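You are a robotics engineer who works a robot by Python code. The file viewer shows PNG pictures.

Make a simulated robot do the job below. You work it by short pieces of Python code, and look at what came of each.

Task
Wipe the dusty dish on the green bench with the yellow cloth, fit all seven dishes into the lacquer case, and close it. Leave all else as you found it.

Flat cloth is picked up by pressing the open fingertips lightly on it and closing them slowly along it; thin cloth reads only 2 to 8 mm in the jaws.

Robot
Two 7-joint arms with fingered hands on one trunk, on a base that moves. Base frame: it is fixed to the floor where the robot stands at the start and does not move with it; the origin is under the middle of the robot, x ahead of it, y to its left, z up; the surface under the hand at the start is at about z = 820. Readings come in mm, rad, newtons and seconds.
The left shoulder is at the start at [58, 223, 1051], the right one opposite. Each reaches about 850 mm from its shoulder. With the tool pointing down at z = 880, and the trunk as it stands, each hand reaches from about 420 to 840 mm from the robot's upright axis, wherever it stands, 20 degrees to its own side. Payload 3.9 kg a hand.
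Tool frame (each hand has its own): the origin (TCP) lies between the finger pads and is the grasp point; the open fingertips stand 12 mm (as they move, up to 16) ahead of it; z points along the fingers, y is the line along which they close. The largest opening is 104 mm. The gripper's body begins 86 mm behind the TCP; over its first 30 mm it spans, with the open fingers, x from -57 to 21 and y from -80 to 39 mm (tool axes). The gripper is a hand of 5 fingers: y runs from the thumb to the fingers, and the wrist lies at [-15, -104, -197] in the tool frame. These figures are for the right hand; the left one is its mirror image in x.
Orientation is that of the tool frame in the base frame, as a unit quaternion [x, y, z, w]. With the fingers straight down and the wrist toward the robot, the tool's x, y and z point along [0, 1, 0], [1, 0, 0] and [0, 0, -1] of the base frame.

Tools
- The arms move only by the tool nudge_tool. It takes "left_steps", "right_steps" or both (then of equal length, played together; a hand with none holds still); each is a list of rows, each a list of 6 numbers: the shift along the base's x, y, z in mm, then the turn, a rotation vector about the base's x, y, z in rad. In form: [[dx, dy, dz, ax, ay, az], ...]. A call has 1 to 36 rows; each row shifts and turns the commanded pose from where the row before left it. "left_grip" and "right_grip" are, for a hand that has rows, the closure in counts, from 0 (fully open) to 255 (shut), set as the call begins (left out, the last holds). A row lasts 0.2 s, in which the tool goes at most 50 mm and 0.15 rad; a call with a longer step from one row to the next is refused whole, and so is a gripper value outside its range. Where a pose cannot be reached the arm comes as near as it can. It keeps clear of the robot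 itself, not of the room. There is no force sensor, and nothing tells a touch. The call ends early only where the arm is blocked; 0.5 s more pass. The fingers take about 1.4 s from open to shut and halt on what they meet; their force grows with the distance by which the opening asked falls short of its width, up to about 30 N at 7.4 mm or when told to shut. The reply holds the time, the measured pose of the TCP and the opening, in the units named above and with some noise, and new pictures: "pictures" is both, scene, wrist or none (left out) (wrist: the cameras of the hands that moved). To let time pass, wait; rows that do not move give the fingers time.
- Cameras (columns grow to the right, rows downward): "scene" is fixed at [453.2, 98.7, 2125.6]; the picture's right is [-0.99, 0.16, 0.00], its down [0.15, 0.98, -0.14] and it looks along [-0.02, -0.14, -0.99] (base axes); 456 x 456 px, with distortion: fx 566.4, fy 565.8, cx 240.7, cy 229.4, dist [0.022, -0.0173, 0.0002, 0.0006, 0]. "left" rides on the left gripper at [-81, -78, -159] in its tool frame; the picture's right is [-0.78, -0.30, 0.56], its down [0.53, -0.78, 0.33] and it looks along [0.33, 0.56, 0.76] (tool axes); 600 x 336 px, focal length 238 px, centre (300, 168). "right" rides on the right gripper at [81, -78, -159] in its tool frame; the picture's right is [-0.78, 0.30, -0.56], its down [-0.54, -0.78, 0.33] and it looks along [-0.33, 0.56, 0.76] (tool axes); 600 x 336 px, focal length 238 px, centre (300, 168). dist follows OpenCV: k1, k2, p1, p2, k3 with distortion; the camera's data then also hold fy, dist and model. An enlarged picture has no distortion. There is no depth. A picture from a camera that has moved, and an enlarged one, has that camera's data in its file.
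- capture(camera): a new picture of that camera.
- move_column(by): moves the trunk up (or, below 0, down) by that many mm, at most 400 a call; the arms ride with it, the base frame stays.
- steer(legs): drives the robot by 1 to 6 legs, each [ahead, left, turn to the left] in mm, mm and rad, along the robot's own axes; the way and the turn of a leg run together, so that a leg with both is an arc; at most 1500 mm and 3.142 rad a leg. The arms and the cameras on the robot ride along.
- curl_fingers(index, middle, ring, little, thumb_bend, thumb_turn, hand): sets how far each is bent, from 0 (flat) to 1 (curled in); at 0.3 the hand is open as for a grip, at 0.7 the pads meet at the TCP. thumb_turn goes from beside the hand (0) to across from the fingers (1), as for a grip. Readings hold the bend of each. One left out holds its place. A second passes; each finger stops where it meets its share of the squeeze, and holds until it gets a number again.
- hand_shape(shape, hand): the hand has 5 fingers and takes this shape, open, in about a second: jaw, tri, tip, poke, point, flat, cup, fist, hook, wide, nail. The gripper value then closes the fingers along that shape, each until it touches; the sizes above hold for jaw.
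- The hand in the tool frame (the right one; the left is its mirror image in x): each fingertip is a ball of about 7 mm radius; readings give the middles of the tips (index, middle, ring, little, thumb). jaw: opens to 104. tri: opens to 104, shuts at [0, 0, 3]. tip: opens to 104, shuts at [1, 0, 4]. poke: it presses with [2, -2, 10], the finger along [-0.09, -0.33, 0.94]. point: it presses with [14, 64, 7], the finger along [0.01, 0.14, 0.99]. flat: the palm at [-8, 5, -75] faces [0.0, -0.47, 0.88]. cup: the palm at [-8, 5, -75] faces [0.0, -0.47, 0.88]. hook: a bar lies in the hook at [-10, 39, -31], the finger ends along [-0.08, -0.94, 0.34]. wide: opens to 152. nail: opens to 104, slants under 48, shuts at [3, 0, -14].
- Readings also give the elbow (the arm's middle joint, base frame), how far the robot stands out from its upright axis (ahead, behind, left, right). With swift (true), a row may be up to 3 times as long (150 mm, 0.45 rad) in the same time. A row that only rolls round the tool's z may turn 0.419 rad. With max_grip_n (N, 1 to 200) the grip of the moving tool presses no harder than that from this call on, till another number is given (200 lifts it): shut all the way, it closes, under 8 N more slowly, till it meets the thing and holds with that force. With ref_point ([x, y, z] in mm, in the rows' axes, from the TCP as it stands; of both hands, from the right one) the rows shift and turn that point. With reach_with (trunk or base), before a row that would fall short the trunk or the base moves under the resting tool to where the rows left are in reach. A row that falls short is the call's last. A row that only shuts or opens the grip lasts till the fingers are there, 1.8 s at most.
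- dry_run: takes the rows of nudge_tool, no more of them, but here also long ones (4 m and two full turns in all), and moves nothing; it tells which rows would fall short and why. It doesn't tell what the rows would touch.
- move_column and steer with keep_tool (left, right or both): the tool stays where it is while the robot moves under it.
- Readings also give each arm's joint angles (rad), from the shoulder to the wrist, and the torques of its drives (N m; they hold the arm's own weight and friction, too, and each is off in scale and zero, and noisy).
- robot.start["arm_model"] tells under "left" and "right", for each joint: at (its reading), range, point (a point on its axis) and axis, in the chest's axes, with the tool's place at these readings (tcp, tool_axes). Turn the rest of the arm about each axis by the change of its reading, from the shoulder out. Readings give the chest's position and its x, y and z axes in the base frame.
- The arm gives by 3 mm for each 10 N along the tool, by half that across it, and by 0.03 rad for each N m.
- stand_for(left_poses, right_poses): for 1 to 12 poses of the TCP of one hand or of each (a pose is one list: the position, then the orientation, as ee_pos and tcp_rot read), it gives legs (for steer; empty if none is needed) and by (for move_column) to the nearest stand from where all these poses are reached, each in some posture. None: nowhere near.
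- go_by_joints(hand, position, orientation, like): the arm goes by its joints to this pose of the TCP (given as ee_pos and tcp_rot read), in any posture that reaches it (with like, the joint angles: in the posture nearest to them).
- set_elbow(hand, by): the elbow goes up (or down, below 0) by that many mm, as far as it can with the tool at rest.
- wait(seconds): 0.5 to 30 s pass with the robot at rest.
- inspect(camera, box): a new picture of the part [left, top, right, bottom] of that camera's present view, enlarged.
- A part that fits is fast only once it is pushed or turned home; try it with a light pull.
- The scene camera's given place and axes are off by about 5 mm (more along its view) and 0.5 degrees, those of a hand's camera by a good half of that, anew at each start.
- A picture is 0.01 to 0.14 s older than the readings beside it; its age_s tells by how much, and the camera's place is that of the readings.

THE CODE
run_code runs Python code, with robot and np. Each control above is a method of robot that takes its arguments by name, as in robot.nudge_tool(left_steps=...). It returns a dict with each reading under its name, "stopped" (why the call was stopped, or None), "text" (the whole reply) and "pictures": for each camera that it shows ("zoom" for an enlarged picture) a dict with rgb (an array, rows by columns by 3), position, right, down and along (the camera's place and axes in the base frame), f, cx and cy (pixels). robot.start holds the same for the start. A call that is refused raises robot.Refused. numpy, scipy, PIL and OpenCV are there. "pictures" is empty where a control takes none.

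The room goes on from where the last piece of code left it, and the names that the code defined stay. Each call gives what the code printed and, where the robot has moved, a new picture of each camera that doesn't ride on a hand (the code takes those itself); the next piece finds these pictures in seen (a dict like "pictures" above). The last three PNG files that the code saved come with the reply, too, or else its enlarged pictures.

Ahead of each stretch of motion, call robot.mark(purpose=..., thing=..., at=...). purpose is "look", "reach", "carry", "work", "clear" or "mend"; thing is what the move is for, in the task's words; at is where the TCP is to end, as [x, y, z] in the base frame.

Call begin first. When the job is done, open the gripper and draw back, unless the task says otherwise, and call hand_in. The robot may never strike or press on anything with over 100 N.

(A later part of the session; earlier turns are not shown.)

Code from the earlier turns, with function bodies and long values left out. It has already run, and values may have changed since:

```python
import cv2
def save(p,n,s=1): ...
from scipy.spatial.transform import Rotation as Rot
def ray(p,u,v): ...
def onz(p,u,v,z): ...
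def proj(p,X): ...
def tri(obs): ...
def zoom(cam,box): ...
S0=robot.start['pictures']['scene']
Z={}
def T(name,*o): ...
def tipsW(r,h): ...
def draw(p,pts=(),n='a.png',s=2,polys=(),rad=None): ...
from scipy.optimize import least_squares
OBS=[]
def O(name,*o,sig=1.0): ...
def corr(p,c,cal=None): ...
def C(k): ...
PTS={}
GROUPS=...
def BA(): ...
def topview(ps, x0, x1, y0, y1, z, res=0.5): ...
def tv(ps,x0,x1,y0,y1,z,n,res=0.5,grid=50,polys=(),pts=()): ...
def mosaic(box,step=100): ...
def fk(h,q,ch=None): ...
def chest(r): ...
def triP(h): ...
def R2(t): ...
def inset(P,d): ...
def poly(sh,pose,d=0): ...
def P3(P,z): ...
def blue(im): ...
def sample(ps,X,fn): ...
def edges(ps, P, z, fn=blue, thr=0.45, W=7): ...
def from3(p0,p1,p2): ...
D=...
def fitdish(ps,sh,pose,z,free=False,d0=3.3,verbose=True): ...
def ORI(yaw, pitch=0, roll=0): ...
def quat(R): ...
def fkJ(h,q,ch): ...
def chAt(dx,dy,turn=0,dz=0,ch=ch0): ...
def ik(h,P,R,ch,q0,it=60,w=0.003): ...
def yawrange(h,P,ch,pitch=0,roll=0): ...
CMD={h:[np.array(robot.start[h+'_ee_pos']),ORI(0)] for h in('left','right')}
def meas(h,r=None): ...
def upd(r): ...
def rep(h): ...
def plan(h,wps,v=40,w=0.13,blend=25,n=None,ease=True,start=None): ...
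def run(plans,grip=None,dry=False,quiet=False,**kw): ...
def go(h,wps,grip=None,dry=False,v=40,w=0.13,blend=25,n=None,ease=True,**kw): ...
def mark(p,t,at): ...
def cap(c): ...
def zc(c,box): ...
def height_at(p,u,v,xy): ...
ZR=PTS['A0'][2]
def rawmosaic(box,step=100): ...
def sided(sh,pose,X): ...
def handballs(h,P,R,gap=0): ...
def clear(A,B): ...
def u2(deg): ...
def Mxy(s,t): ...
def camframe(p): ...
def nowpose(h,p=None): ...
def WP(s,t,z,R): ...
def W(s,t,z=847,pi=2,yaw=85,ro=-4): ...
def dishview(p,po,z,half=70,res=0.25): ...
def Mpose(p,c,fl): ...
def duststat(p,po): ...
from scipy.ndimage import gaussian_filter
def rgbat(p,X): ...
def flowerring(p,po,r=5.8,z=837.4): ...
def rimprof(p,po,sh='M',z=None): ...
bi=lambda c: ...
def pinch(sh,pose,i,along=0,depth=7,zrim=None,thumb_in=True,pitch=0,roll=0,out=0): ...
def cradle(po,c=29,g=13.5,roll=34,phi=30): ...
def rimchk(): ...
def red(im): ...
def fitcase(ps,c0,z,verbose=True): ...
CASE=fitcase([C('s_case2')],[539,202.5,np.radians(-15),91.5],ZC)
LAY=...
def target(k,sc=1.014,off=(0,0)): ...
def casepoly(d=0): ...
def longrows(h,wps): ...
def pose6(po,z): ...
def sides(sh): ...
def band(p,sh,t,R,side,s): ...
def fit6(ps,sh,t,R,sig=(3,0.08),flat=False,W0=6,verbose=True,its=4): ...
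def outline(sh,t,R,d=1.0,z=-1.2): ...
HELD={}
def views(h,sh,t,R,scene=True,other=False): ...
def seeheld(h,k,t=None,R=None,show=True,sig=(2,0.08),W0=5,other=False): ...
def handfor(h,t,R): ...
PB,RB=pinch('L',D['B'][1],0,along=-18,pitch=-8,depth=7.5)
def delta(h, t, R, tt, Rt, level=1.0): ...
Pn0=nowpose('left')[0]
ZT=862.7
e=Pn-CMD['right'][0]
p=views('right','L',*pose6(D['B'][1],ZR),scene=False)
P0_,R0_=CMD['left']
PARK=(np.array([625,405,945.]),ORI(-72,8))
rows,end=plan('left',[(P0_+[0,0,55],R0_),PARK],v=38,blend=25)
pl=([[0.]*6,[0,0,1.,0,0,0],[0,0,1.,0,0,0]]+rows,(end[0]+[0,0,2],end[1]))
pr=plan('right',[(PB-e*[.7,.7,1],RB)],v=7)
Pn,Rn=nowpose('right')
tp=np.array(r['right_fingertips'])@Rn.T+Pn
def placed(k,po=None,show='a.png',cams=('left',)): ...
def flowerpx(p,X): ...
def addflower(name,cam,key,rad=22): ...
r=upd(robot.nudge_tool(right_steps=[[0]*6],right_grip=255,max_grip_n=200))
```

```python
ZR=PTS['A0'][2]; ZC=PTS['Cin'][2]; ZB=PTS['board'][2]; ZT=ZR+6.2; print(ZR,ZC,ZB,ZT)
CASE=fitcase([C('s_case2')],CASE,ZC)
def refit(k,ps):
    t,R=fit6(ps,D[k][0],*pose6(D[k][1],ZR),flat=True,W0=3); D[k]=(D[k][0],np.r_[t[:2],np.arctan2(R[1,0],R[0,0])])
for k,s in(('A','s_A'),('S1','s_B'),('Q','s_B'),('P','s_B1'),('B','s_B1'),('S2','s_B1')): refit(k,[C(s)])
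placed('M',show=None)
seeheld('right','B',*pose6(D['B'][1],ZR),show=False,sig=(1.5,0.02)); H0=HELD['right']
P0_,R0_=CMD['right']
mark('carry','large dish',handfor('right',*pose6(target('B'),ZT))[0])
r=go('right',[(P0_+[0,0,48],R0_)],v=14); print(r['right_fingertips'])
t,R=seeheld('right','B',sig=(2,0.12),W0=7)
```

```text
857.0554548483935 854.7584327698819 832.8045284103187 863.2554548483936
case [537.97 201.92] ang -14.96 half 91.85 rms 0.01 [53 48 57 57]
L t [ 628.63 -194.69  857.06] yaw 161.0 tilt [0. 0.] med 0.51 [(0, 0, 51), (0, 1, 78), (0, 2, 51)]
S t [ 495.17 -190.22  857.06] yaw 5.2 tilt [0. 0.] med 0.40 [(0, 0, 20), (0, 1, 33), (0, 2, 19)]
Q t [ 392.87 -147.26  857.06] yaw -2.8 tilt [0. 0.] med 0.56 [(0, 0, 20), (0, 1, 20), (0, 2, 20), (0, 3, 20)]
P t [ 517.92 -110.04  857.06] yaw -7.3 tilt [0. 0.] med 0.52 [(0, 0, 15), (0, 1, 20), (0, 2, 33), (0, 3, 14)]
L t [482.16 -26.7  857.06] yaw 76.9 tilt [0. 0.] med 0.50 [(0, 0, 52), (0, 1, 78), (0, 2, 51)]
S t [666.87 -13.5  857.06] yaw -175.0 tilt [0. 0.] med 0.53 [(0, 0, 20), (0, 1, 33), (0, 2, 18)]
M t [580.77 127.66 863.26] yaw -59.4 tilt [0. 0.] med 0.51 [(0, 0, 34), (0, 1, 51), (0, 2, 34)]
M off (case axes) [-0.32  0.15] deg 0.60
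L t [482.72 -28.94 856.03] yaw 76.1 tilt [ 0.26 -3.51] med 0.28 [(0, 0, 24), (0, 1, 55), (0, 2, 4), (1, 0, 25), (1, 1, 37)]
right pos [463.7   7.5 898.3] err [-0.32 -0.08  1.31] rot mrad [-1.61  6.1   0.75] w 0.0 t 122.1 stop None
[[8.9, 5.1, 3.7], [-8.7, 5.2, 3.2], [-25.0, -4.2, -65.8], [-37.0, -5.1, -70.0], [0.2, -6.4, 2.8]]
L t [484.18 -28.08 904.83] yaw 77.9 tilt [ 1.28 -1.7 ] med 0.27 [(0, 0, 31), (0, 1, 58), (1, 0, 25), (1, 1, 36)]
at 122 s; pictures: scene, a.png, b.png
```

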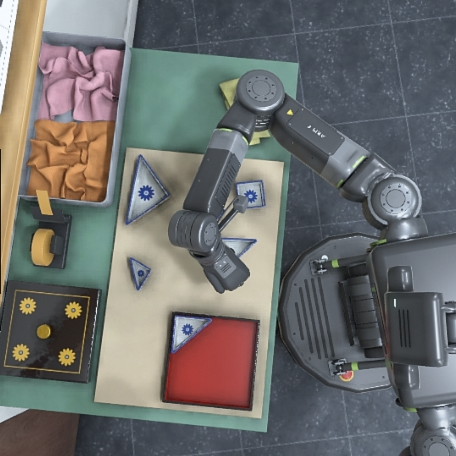

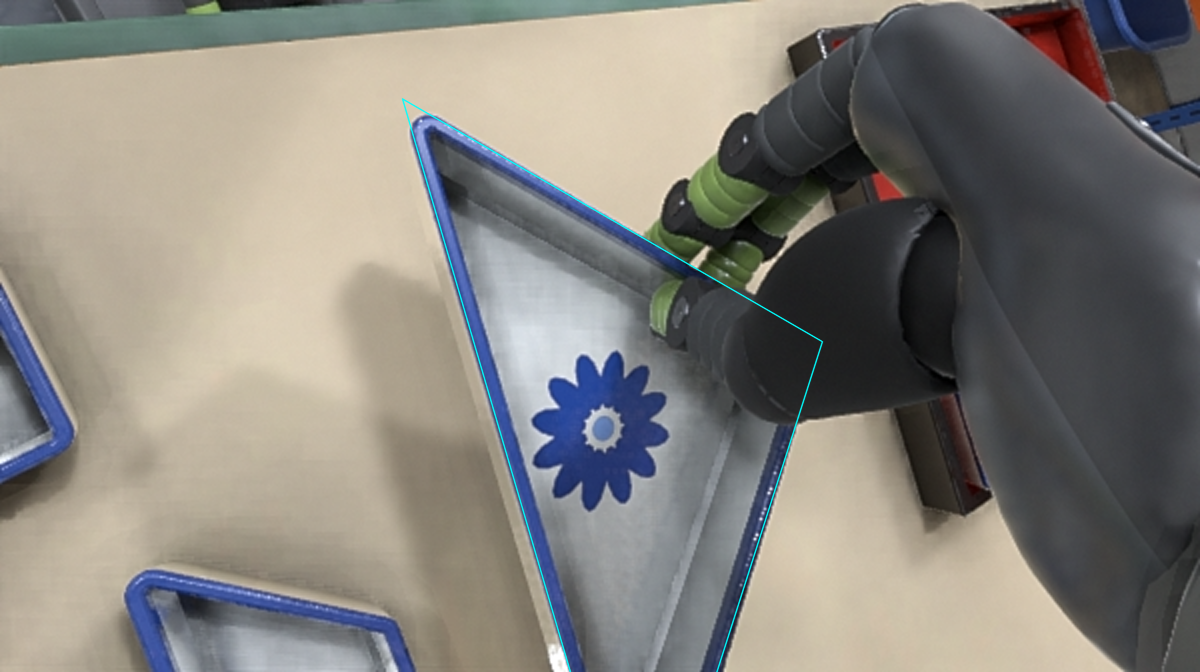

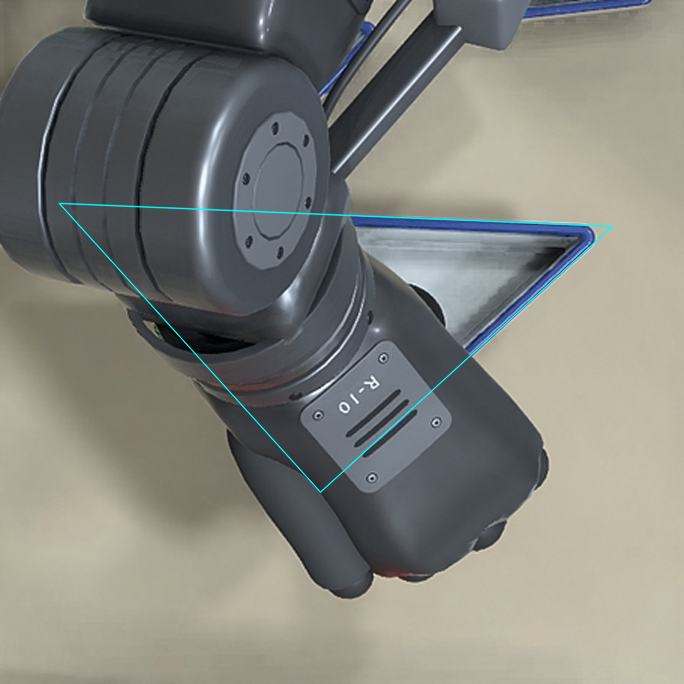

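```python
def carry(k,h='right',dz=28,ztr=None,via=(),level=0.6,v=36):
    Pn,Rn=nowpose(h); t,R=Pn+Rn@HELD[h][0],Rn@HELD[h][1]
    P1,R1=delta(h,t,R,*pose6(target(k),ZT+dz),level); top=max(CMD[h][0][2],P1[2]+14) if ztr is None else ztr
    wp=list(via)+[(np.r_[P1[:2]+0.06*(CMD[h][0]-P1)[:2],top],R1),(P1,R1)]
    pl=plan(h,wp,v=v,w=0.125,blend=12); res=run({h:pl},dry=True)
    if 'every row' not in res['text']: return None
    r=run({h:pl}); print(r[h+'_fingertips'][:2],r[h+'_fingertips'][4],r[h+'_elbow'],r[h+'_joint angles'])
    t,R=seeheld(h,k,other=True); g=target(k); print('target',g[:2],np.degrees(g[2]).round(1),'hand off',nowpose(h)[0]-CMD[h][0]); return t,R
tR=carry('B')
```

```text
16 rows: every row is in reach
right fingertips at the last pose, as now bent (base frame): [[514.0, 245.0, 879.0], [523.0, 229.0, 880.0], [533.0, 216.0, 950.0], [539.0, 206.0, 954.0], [509.0, 231.0, 882.0]]
right pos [515.7 235.2 883.3] err [ 0.03 -0.65  0.78] rot mrad [ 4.89 -0.54  5.57] w 0.0 t 126.2 stop None
[[8.9, 5.1, 3.7], [-8.7, 5.2, 3.2]] [0.2, -6.4, 2.8] [458.6, -114.8, 1087.4] [1.862, 0.274, -1.545, 1.906, 1.255, -1.382, 1.168]
L t [479.92 215.58 891.72] yaw -14.2 tilt [ 1.7  -0.74] med 0.48 [(0, 0, 34), (0, 1, 56), (1, 0, 21), (1, 1, 19), (2, 0, 37), (2, 1, 56), (2, 2, 9)]
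target [479.19 217.62] -15.0 hand off [ 0.74 -0.97 -0.03]
at 126 s; pictures: scene, a.png, b.png, c.png
```

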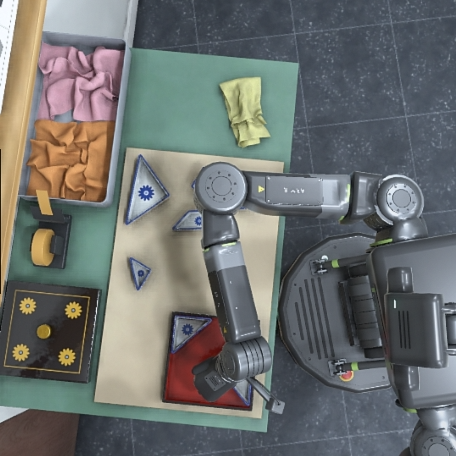

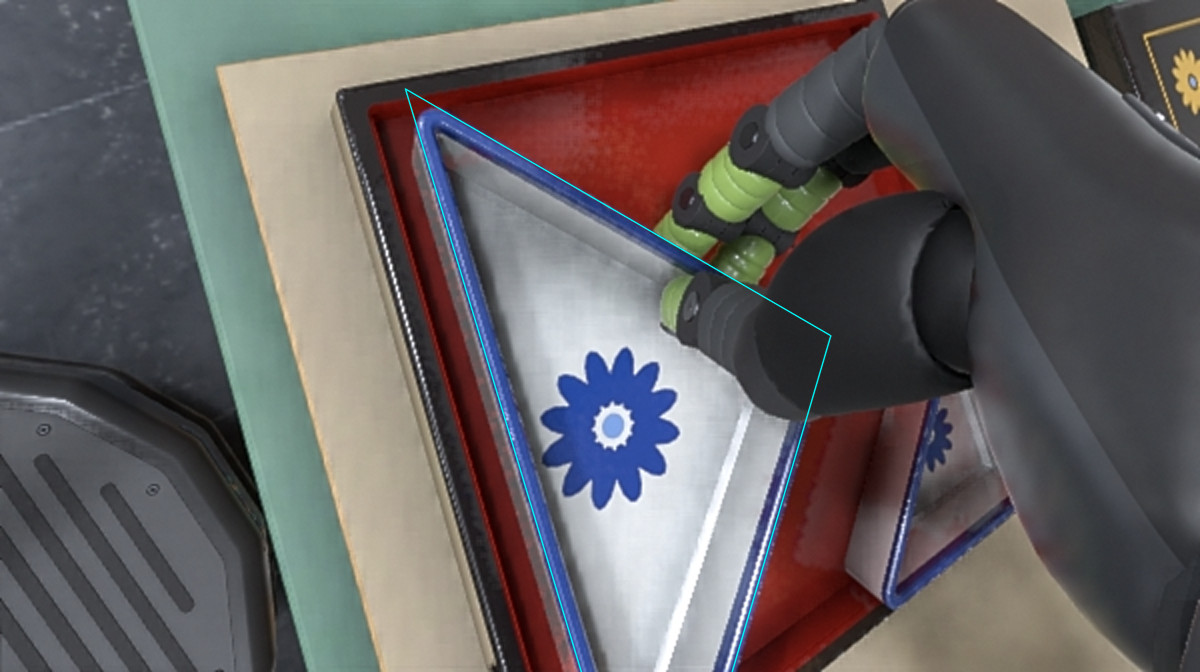

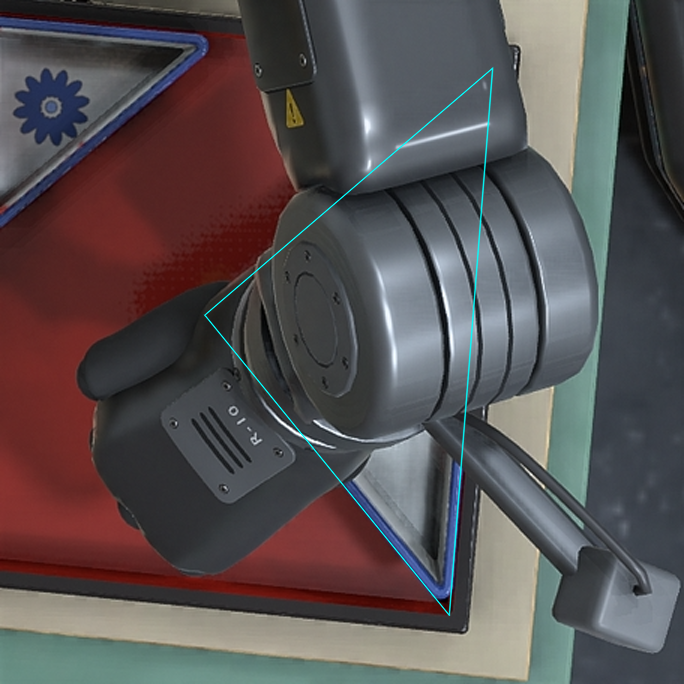

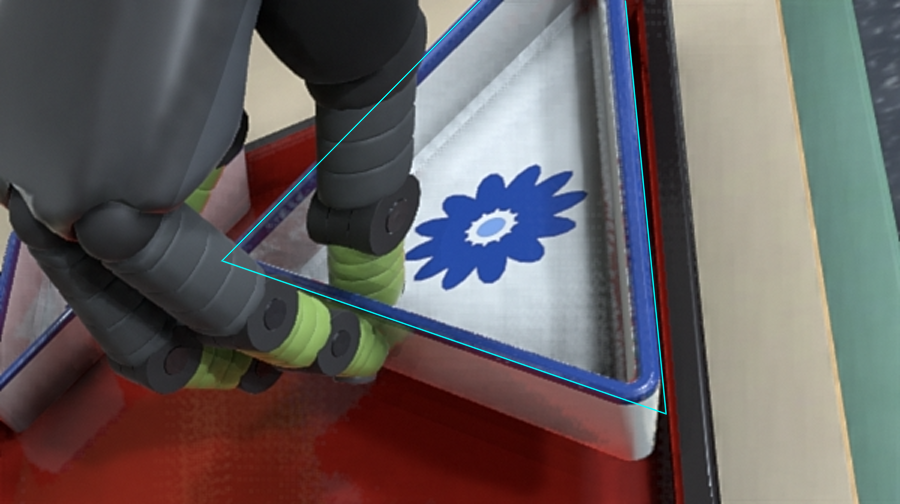

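```python
def lower(k,tR,h='right',dz=-1.0,level=0.5,off=(0,0)):
    t,R=tR; P1,R1=delta(h,t,R,*pose6(target(k,off=off),ZT+dz),level); e0=nowpose(h)[0]-CMD[h][0]
    r=go(h,[(np.r_[P1[:2],CMD[h][0][2]-6],R1),(P1,R1)],v=7,blend=3)
    print('extra deflection',nowpose(h)[0]-P1-e0); t,R=seeheld(h,k,other=True,W0=3); g=target(k)
    print(k,'off (case axes)',R2(-CASE[2])@(t[:2]-g[:2]),'dz %.1f'%(t[2]-ZT),'deg %.2f'%((np.degrees(np.arctan2(R[1,0],R[0,0])-g[2])+180)%360-180)); return t,R
tR=lower('B',tR)
```

```text
right pos [515.6 235.3 856.9] err [ 0.27 -2.08  3.44] rot mrad [ 0.21  0.69 -1.13] w 0.0 t 127.7 stop None
extra deflection [-1.6   0.05  1.7 ]
L t [478.13 217.43 864.2 ] yaw -15.2 tilt [-3.86  2.55] med 0.66 [(0, 0, 33), (0, 1, 58), (1, 0, 22), (1, 1, 20), (2, 0, 34), (2, 1, 76), (2, 2, 21)]
B off (case axes) [-0.98 -0.46] dz 0.9 deg -0.24
at 128 s; pictures: scene, a.png, b.png, c.png
```

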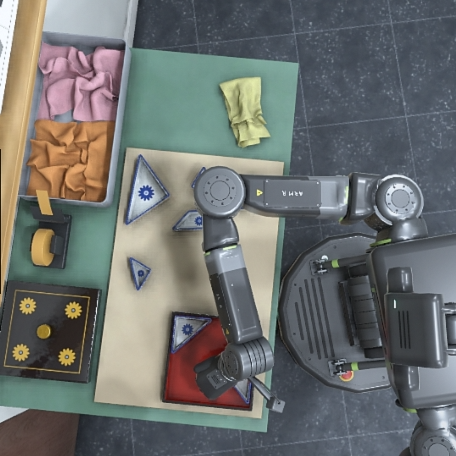

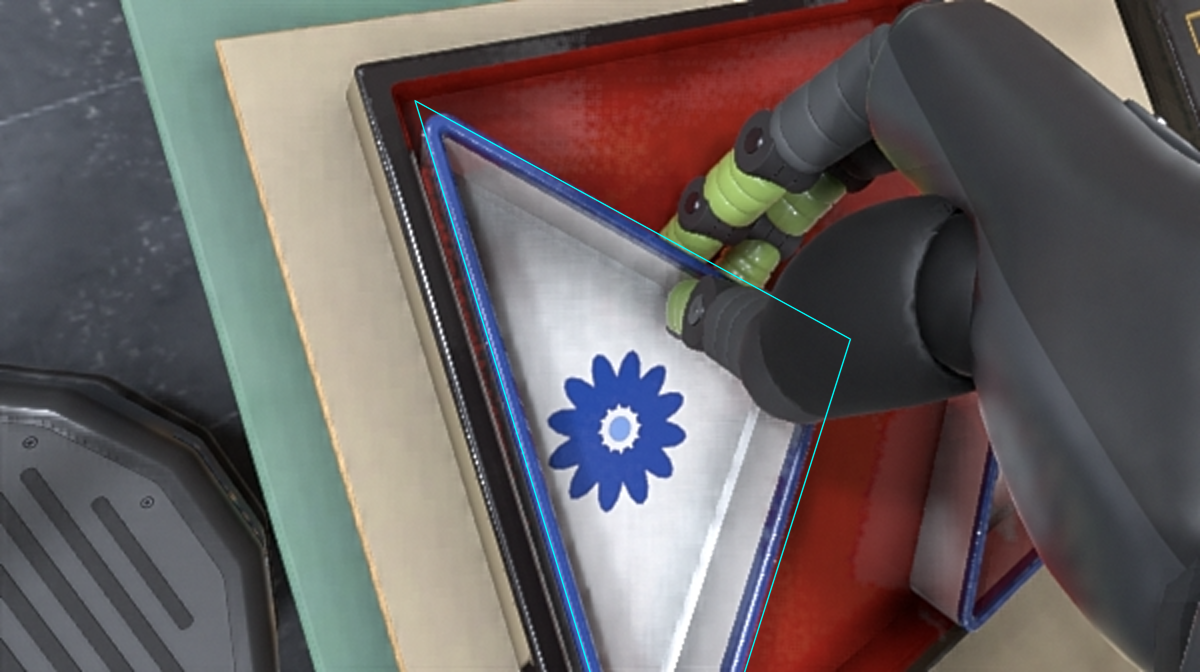

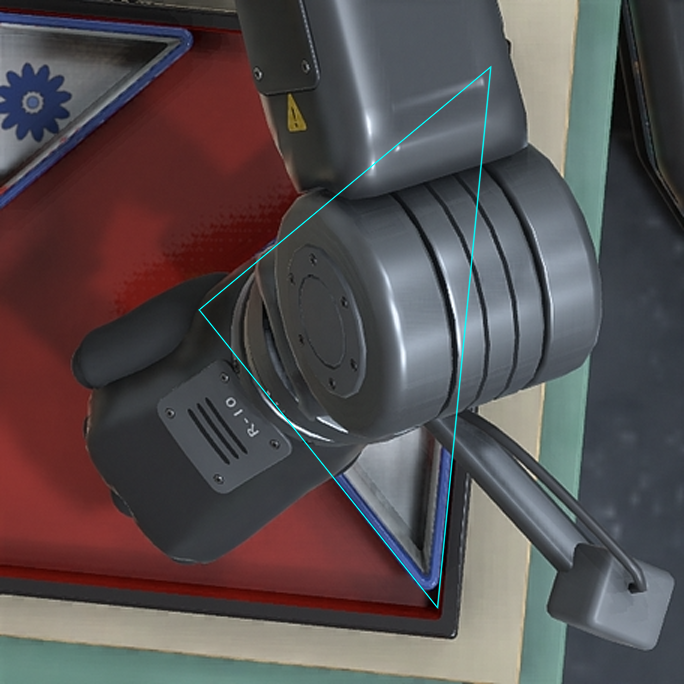

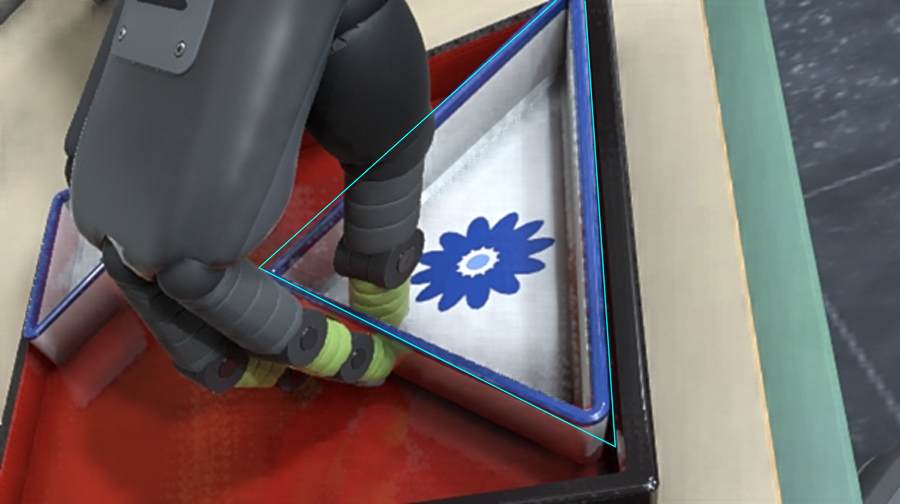

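```python
def fetch(k,P,R,grip=200,lift=45,via=(),name='dish',wait=2,h='right'):
    P0_,R0_=CMD[h]; up=(P0_+[0,0,lift],R0_)
    r1,e1=plan(h,[(P0_+[0,0,lift*0.55],R0_)],v=14,ease=False)
    wp=[(P0_+[0,0,lift+8]+0.03*(P-P0_),R0_)]+list(via)+[(P+[0,0,62]+0.04*(P0_-P),R),(P+[0,0,22],R)]
    r2,e2=plan(h,wp,v=40,w=0.135,blend=18,start=e1,ease=False); r3,e3=plan(h,[(P+[0,0,-1],R)],v=12,start=e2)
    pl=([[0.]*6]*wait+r1+r2+r3,e3); res=run({h:pl},dry=True)
    if 'every row' not in res['text']: return
    mark('reach',name,P); r=run({h:pl},{h:grip}); print(r[h+'_elbow'],r[h+'_joint angles'])
    Pn,Rn=nowpose(h); tp=np.array(r[h+'_fingertips'])@Rn.T+Pn; print('off',Pn-P)
    for t in tp[[0,1,4]]: print(t,sided(*D[k],t))
    p=views(h,D[k][0],*pose6(D[k][1],ZR),scene=False); fit6(p,D[k][0],*pose6(D[k][1],ZR),flat=True); print('   expected',D[k][1][:2]); draw(p[0],tp[[0,1,4]],'b.png',rad=7,polys=[P3(poly(*D[k],1),ZR-1.2)])
PA,RA=pinch('L',D['A'][1],0,along=-18,depth=8,thumb_in=False,pitch=14)
fetch('A',PA,RA,name='second large dish')
placed('B')
```

```text
21 rows: every row is in reach
right fingertips at the last pose, as now bent (base frame): [[594.0, -203.0, 850.0], [602.0, -219.0, 851.0], [586.0, -245.0, 916.0], [590.0, -257.0, 919.0], [587.0, -217.0, 848.0]]
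right pos [ 592.7 -213.1  852.9] err [-0.56 -0.31  1.64] rot mrad [2.24 1.74 4.47] w 22.1 t 133.9 stop None
[175.1, -374.7, 1044.2] [1.552, 1.525, -1.468, 1.869, 1.695, -0.609, -0.199]
off [0.58 0.81 1.47]
[ 607.86 -195.36  855.35] [23.47 49.43 33.91]
[ 613.88 -212.24  854.08] [21.47 38.25 51.71]
[ 577.61 -220.29  846.31] [-14.65  69.93  43.03]
L t [ 630.46 -193.42  857.06] yaw 160.6 tilt [0. 0.] med 0.81 [(0, 0, 25), (0, 1, 24), (0, 2, 49)]
   expected [ 628.63 -194.69]
L t [478.23 216.18 863.26] yaw -15.4 tilt [0. 0.] med 0.78 [(0, 0, 52), (0, 1, 78), (0, 2, 52)]
B off (case axes) [-0.56 -1.64] deg -0.44
at 134 s; pictures: scene, b.png, a.png
```

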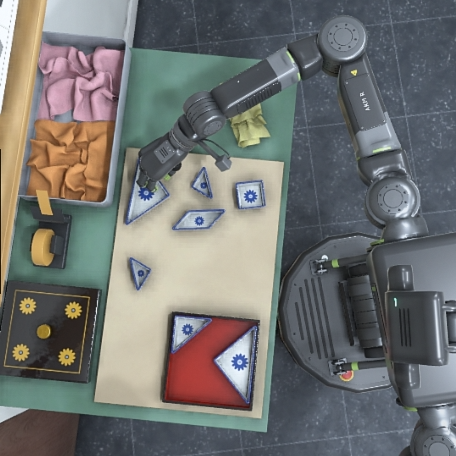

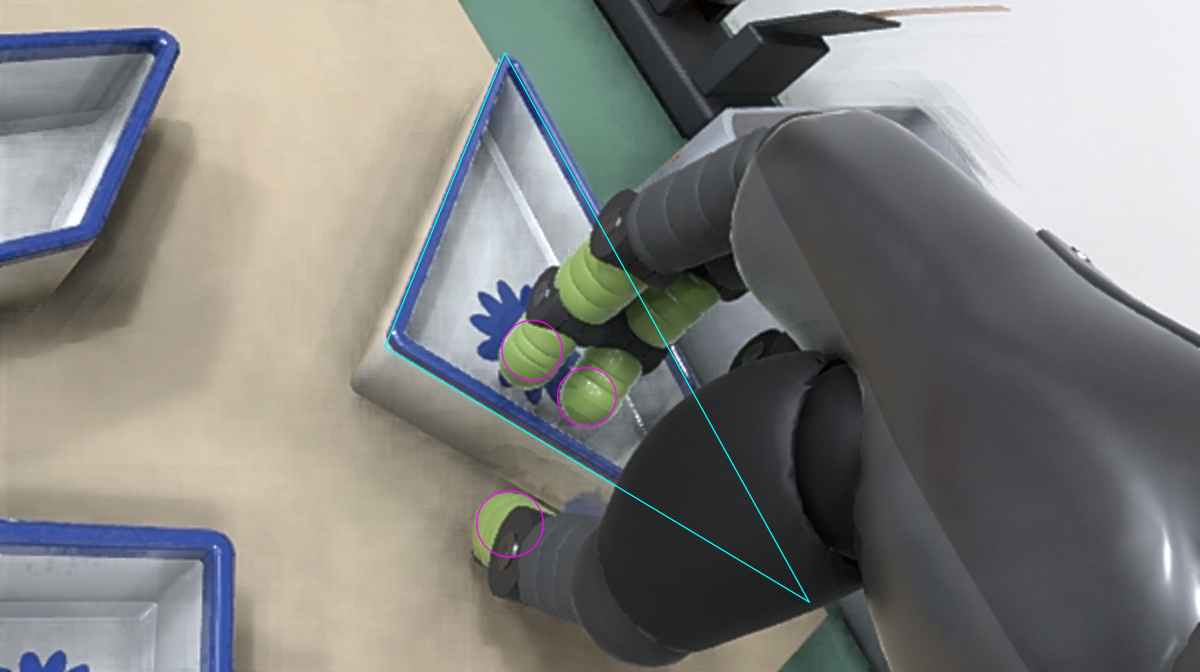

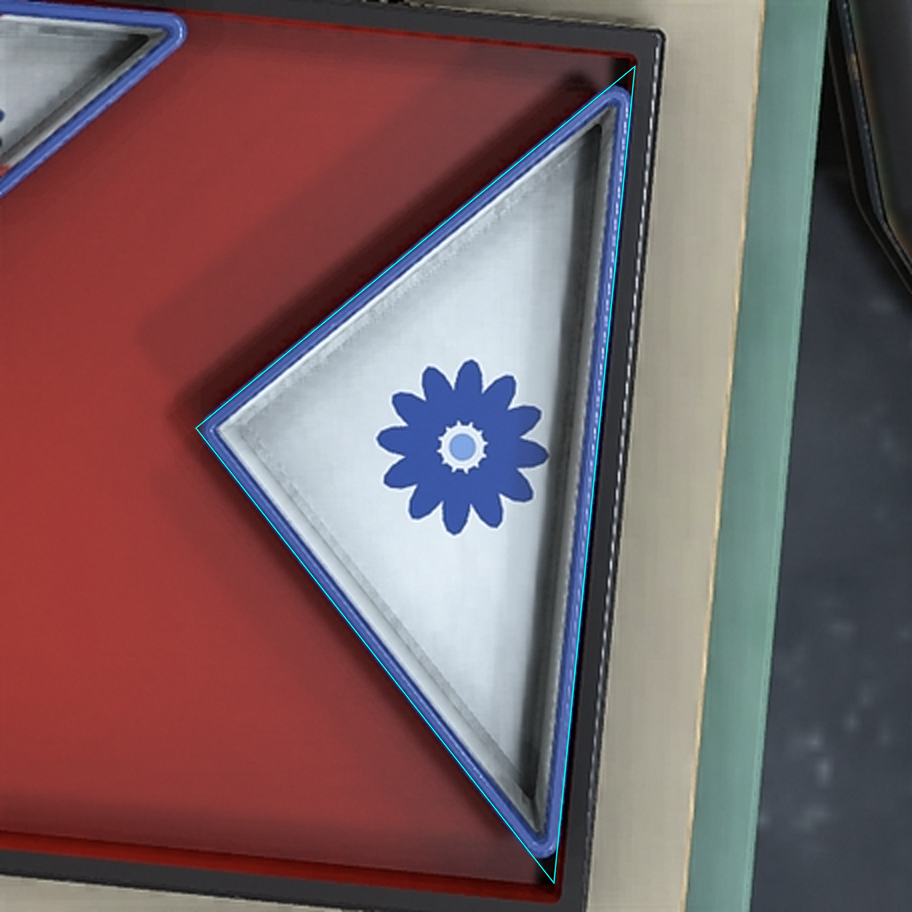

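```python
for nm,k in(('Mc','M'),('Bc','B')):
    PTS[nm]=np.r_[D[k][1][:2],ZT-19.2]; q=proj(corr(S0,'s'),PTS[nm]); key='s_'+nm; Z[key]=zoom('scene',[q[0]-38,q[1]-38,q[0]+38,q[1]+38])
    c,q=flowerpx(C(key),PTS[nm]); print(nm,c,q); OBS.append((nm,key,c[0],c[1],1.0))
addflower('Bc','left','l_Bc'); GROUPS['cflo']=['Mc','Bc']
addflower('Pfl','right','r_P2') if 0 else None
Z['l_park']=zoom('left',[320,0,560,170]); draw(C('l_park'),[PTS['Mc'],PTS['Bc'],PTS['Cin'],PTS['Cin2']],'a.png',polys=[P3(casepoly(),ZC),P3(poly(*D['M'],1),ZT-1.2),P3(poly(*D['B'],1),ZT-1.2)])
Z['r_A3']=robot.capture(camera='right')['pictures']['right']; draw(C('r_A3'),[PTS[n] for n in('Pfl','S1fl','S2fl','Qfl','A0','A2','P0','fl1','fl2')],'b.png')
```

```text
numpy/_core/fromnumeric.py:3860: RuntimeWarning: Mean of empty slice.
  return _methods._mean(a, axis=axis, dtype=dtype,
numpy/_core/_methods.py:144: RuntimeWarning: invalid value encountered in scalar divide
  ret = ret.dtype.type(ret / rcount)
Traceback (most recent call last):
  File "code76", line 4, in <module>
    c,q=flowerpx(C(key),PTS[nm]); print(nm,c,q); OBS.append((nm,key,c[0],c[1],1.0))
        ~~~~~~~~^^^^^^^^^^^^^^^^
  File "code71", line 7, in flowerpx
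    best=max(range(1,n),key=lambda i:(st[i,4]/(st[i,2]*st[i,3])>0.55)*st[i,4]); return cen[best]+0.5,q
ValueError: max() iterable argument is empty
at 134 s; pictures: 319_zoom.png
```

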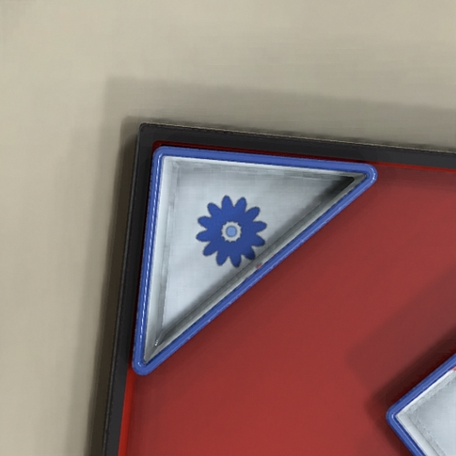

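```python
def flowerpx(p,X):
    q=proj(p,X); k=p['f']/((X-p['position'])@p['along']); im=gaussian_filter(p['rgb'].astype(float),(0.7,0.7,0))
    b=blue(im); L=im.sum(-1)/3; yy,xx=np.mgrid[:b.shape[0],:b.shape[1]]; near=(xx-q[0])**2+(yy-q[1])**2<(8*k)**2
    dark=(b>0.75*np.percentile(b[near],90))&near; thr=np.median(L[dark])*1.3
    n,lab,st,cen=cv2.connectedComponentsWithStats(((b>0.3)&(L>thr)&near).astype(np.uint8))
    best=max(range(1,n),key=lambda i:(st[i,4]/(st[i,2]*st[i,3])>0.55)*st[i,4]); return cen[best]+0.5,q
for nm,k in(('Mc','M'),('Bc','B')):
    PTS[nm]=np.r_[D[k][1][:2],ZT-19.2]; q=proj(corr(S0,'s'),PTS[nm]); key='s_'+nm; Z[key]=zoom('scene',[q[0]-38,q[1]-38,q[0]+38,q[1]+38])
    c,q=flowerpx(C(key),PTS[nm]); print(nm,c,q); OBS.append((nm,key,c[0],c[1],1.0))
addflower('Bc','left','l_Bc'); GROUPS['cflo']=['Mc','Bc']
Z['l_park']=zoom('left',[320,0,560,170]); draw(C('l_park'),[PTS['Mc'],PTS['Bc'],PTS['Cin'],PTS['Cin2']],'a.png',polys=[P3(casepoly(),ZC),P3(poly(*D['M'],1),ZT-1.2),P3(poly(*D['B'],1),ZT-1.2)])
Z['r_A3']=robot.capture(camera='right')['pictures']['right']; draw(C('r_A3'),[PTS[n] for n in('Pfl','S1fl','S2fl','Qfl','A0','A2','P0','fl1','fl2')],'b.png')
```

```text
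Mc [231.23 231.46] [230.67 231.7 ]
Bc [232.4  228.66] [232.48 229.4 ]
Bc [307.35 179.61] predicted [302.32 171.4 ]
at 134 s; pictures: a.png, b.png
```

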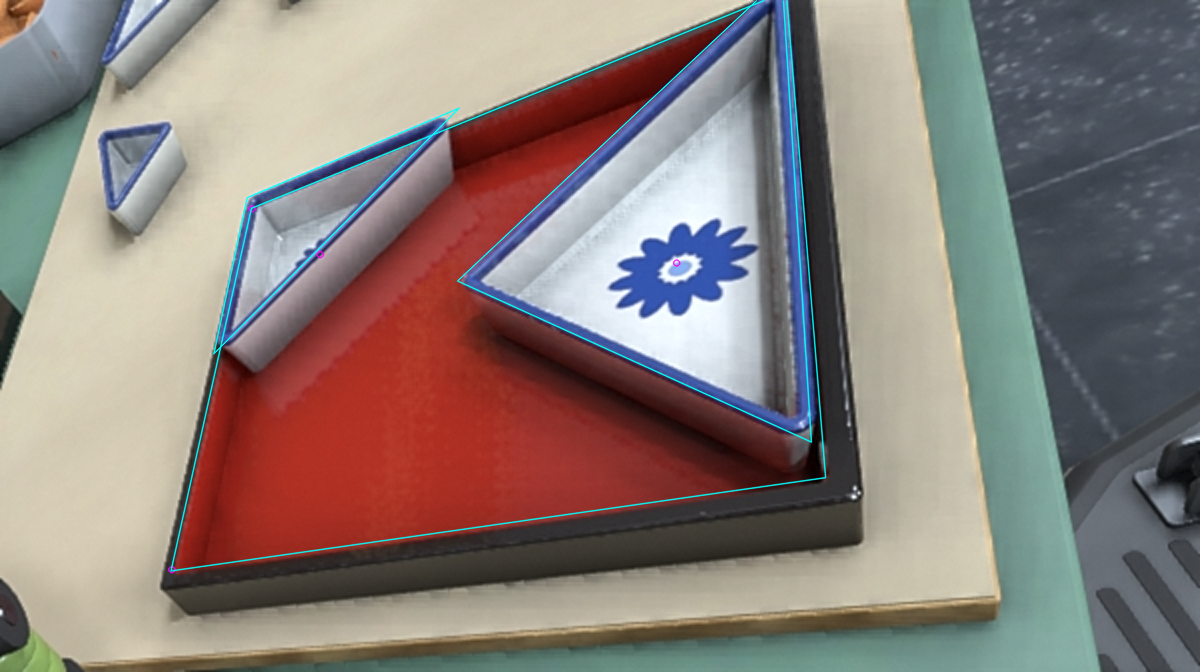

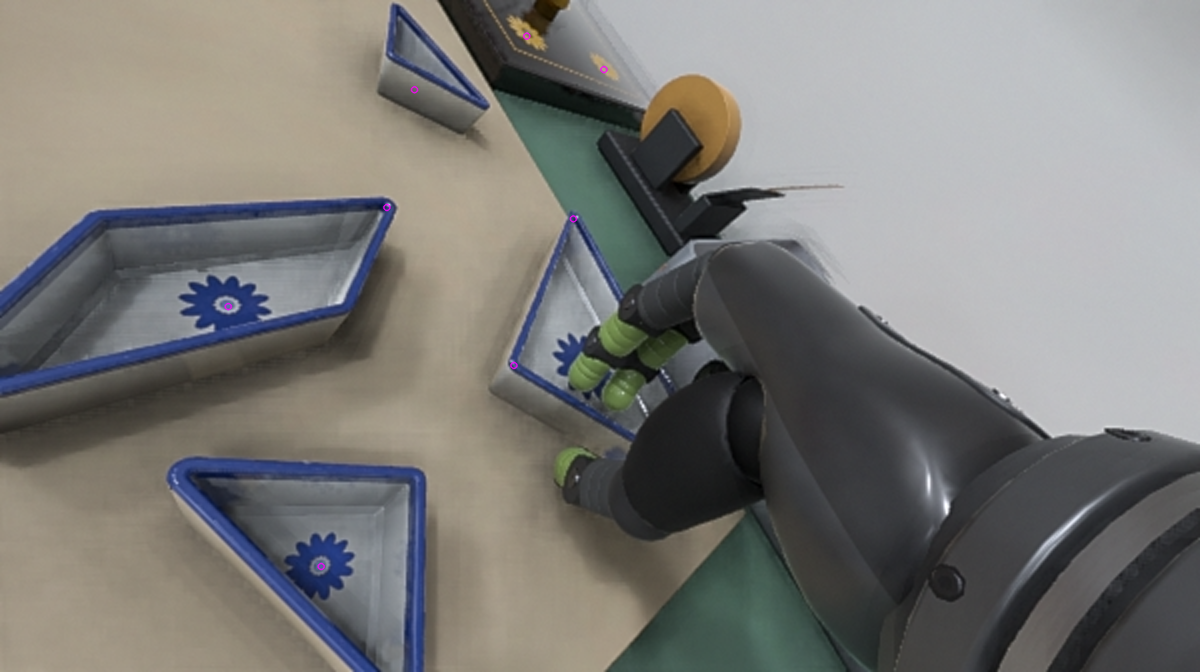

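```python
PLACED=['M','B']; TG={}
NOM={k:poly(LAY[k][0],np.r_[LAY[k][1],np.radians(LAY[k][2])]) for k in LAY}
ADJ=[]
for k in LAY:
    for i in range(len(NOM[k])):
        a,b=NOM[k][i],NOM[k][(i+1)%len(NOM[k])]; L=np.linalg.norm(b-a); e=(b-a)/L; no=np.array([e[1],-e[0]])
        if np.abs(no).max()>0.99 and abs(a@no-90)<0.1: ADJ.append((k,i,'wall',no,[10,L-10]))
        for m in LAY:
            if m<=k: continue
            for j in range(len(NOM[m])):
                c,d=NOM[m][j],NOM[m][(j+1)%len(NOM[m])]
                if abs((c-a)@no)<.1 and abs((d-a)@no)<.1:
                    lo,hi=max(0,min((c-a)@e,(d-a)@e)),min(L,max((c-a)@e,(d-a)@e))
                    if hi-lo>20: ADJ.append((k,i,m,j,[lo+7,hi-7]))
def gaps(poses):
    PP={k:poly(LAY[k][0],poses[k]) for k in poses}; out=[]
    for k,i,m,j,ss in ADJ:
        a,b=PP[k][i],PP[k][(i+1)%len(PP[k])]; e=(b-a)/np.linalg.norm(b-a); X=a+np.array(ss)[:,None]*e
        if m=='wall': g=CASE[3]-(X-CASE[:2])@(R2(CASE[2])@j)+1
        else:
            c,d=PP[m][j],PP[m][(j+1)%len(PP[m])]; f=(d-c)/np.linalg.norm(d-c); g=(X-c)@np.array([f[1],-f[0]])+2
        out.append((k,m,g))
    return out
def nominal(k):
    sh,c,a=LAY[k]; return np.r_[CASE[:2]+R2(CASE[2])@(np.array(c)*1.014),CASE[2]+np.radians(a)]
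def replan(verbose=True):
    rest=[k for k in LAY if k not in PLACED]
    def ps(x): return {**{k:D[k][1] for k in PLACED},**{k:nominal(k)+x[3*i:3*i+3]*[1,1,.02] for i,k in enumerate(rest)}}
    def f(x): return np.concatenate([np.exp(-(g+(0.8 if m=='wall' else 0))/1.5) for k,m,g in gaps(ps(x))]+[x*0.003])
    x=least_squares(f,np.zeros(3*len(rest))).x if rest else np.zeros(0); TG.update(ps(x))
    if verbose: print(' '.join('%s-%s %.1f/%.1f'%(k,m,*g) for k,m,g in gaps(TG)))
def target(k,off=(0,0)):
    po=np.array(TG[k]); po[:2]+=R2(CASE[2])@np.array(off,float); return po
replan()
_cap,_zc=cap,zc
def parkfix(p,c):
    if c=='left' and np.linalg.norm(CMD['left'][0]-PARK[0])<5: p['position']=p['position']-0.8*p['right']-1.2*p['down']
    return p
def cap(c): return parkfix(_cap(c),c)
def zc(c,box): return parkfix(_zc(c,box),c)
def pick(k,name,h='right',lift=48,dz=0):
    r=upd(robot.nudge_tool(**{h+'_steps':[[0,0,dz,0,0,0]],h+'_grip':255})); CMD[h][0]=CMD[h][0]+[0,0,dz]; print(r[h+'_fingertips'][:2],r[h+'_fingertips'][4])
    seeheld(h,k,*pose6(D[k][1],ZR),show=False,sig=(1.5,0.02))
    mark('carry',name,handfor(h,*pose6(target(k),ZT))[0])
    P0_,R0_=CMD[h]; return [(P0_+[0,0,lift],R0_)]
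via=pick('A','second large dish',dz=-1.5,lift=58)
tR=carry('A',via=via,level=0.3)
```

```text
B-wall 2.1/0.8 B-S1 3.3/2.8 B-P 3.1/2.6 A-S2 3.0/2.9 A-Q 3.8/3.6 A-wall 1.7/1.6 A-B 2.4/3.2 M-wall 2.1/2.9 M-Q 3.5/3.9 M-P 2.7/3.0 M-wall 1.6/2.4 S2-wall 1.9/2.0 Q-S2 2.9/3.0 Q-S1 3.0/3.0 P-wall 1.8/2.1 P-S1 2.7/2.8
[[8.2, 10.9, 3.9], [-8.9, 12.8, 4.1]] [-0.4, -12.9, 2.5]
L t [ 628.39 -194.44  857.73] yaw 161.0 tilt [-1.    0.67] med 0.36 [(0, 0, 24), (0, 1, 26), (0, 2, 47), (1, 0, 16), (1, 1, 63), (1, 2, 51)]
18 rows: every row is in reach
right fingertips at the last pose, as now bent (base frame): [[560.0, 231.0, 884.0], [574.0, 242.0, 884.0], [604.0, 223.0, 937.0], [615.0, 226.0, 944.0], [577.0, 219.0, 880.0]]
right pos [573.9 228.4 884.8] err [2.09 0.46 1.33] rot mrad [ 3.32 -0.69 -0.88] w 0.2 t 139.6 stop None
[[8.9, 5.8, 4.4], [-8.7, 6.9, 3.8]] [0.2, -5.6, 2.1] [454.5, -120.1, 1027.5] [1.653, 0.279, -1.414, 1.197, 2.279, -1.339, -1.248]
L t [550.8  260.99 885.42] yaw -102.6 tilt [-0.07  9.02] med 0.66 [(0, 0, 13), (0, 2, 35), (1, 0, 10), (1, 1, 79), (1, 2, 51), (2, 0, 13), (2, 1, 68), (2, 2, 48)]
target [551.03 261.75] -105.0 hand off [2.87 0.74 1.91]
at 140 s; pictures: scene, a.png, b.png, c.png
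```

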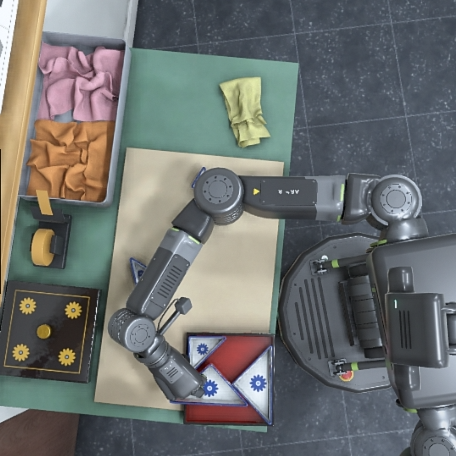

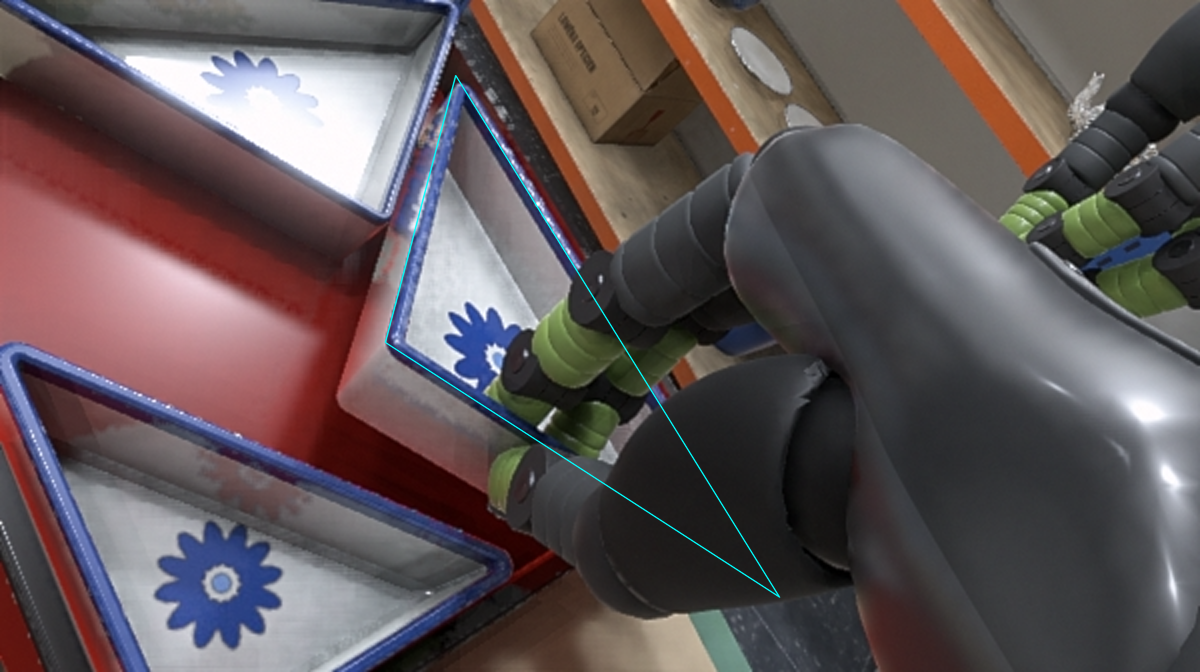

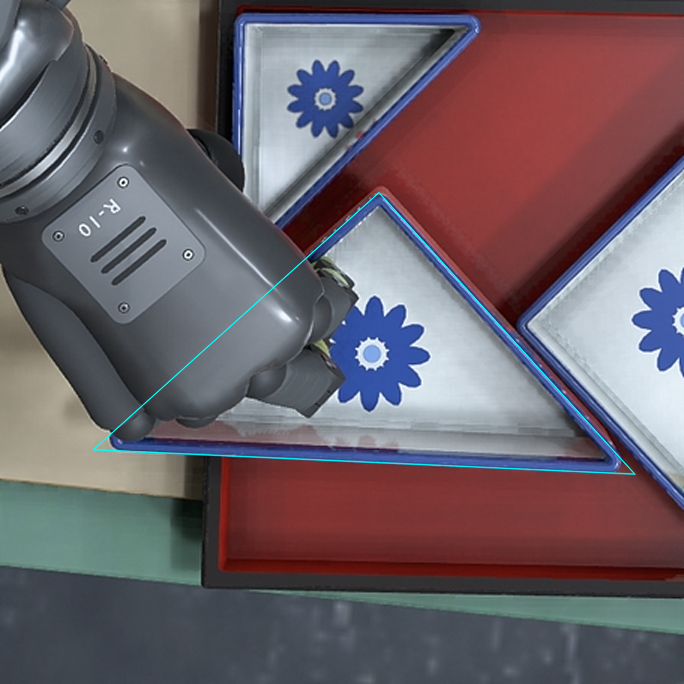

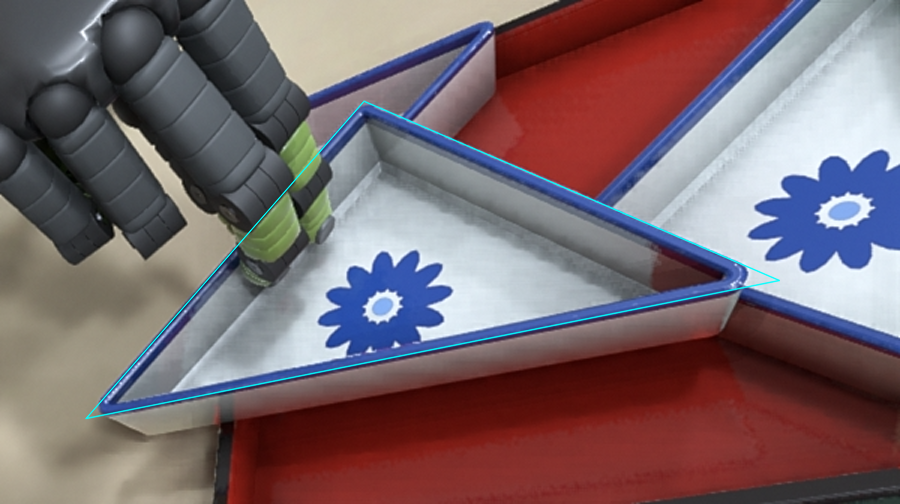

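```python
CASE0=CASE.copy()
Z['s_case3']=zoom('scene',[170,315,290,435]); p=C('s_case3'); save(p,'a.png',2)
tv([p],390,640,110,380,ZC,'b.png',res=0.3,polys=[casepoly()])
save(zoom('left',[380,0,600,220]),'c.png',2)
```

```text
at 140 s; pictures: a.png, b.png, c.png
```

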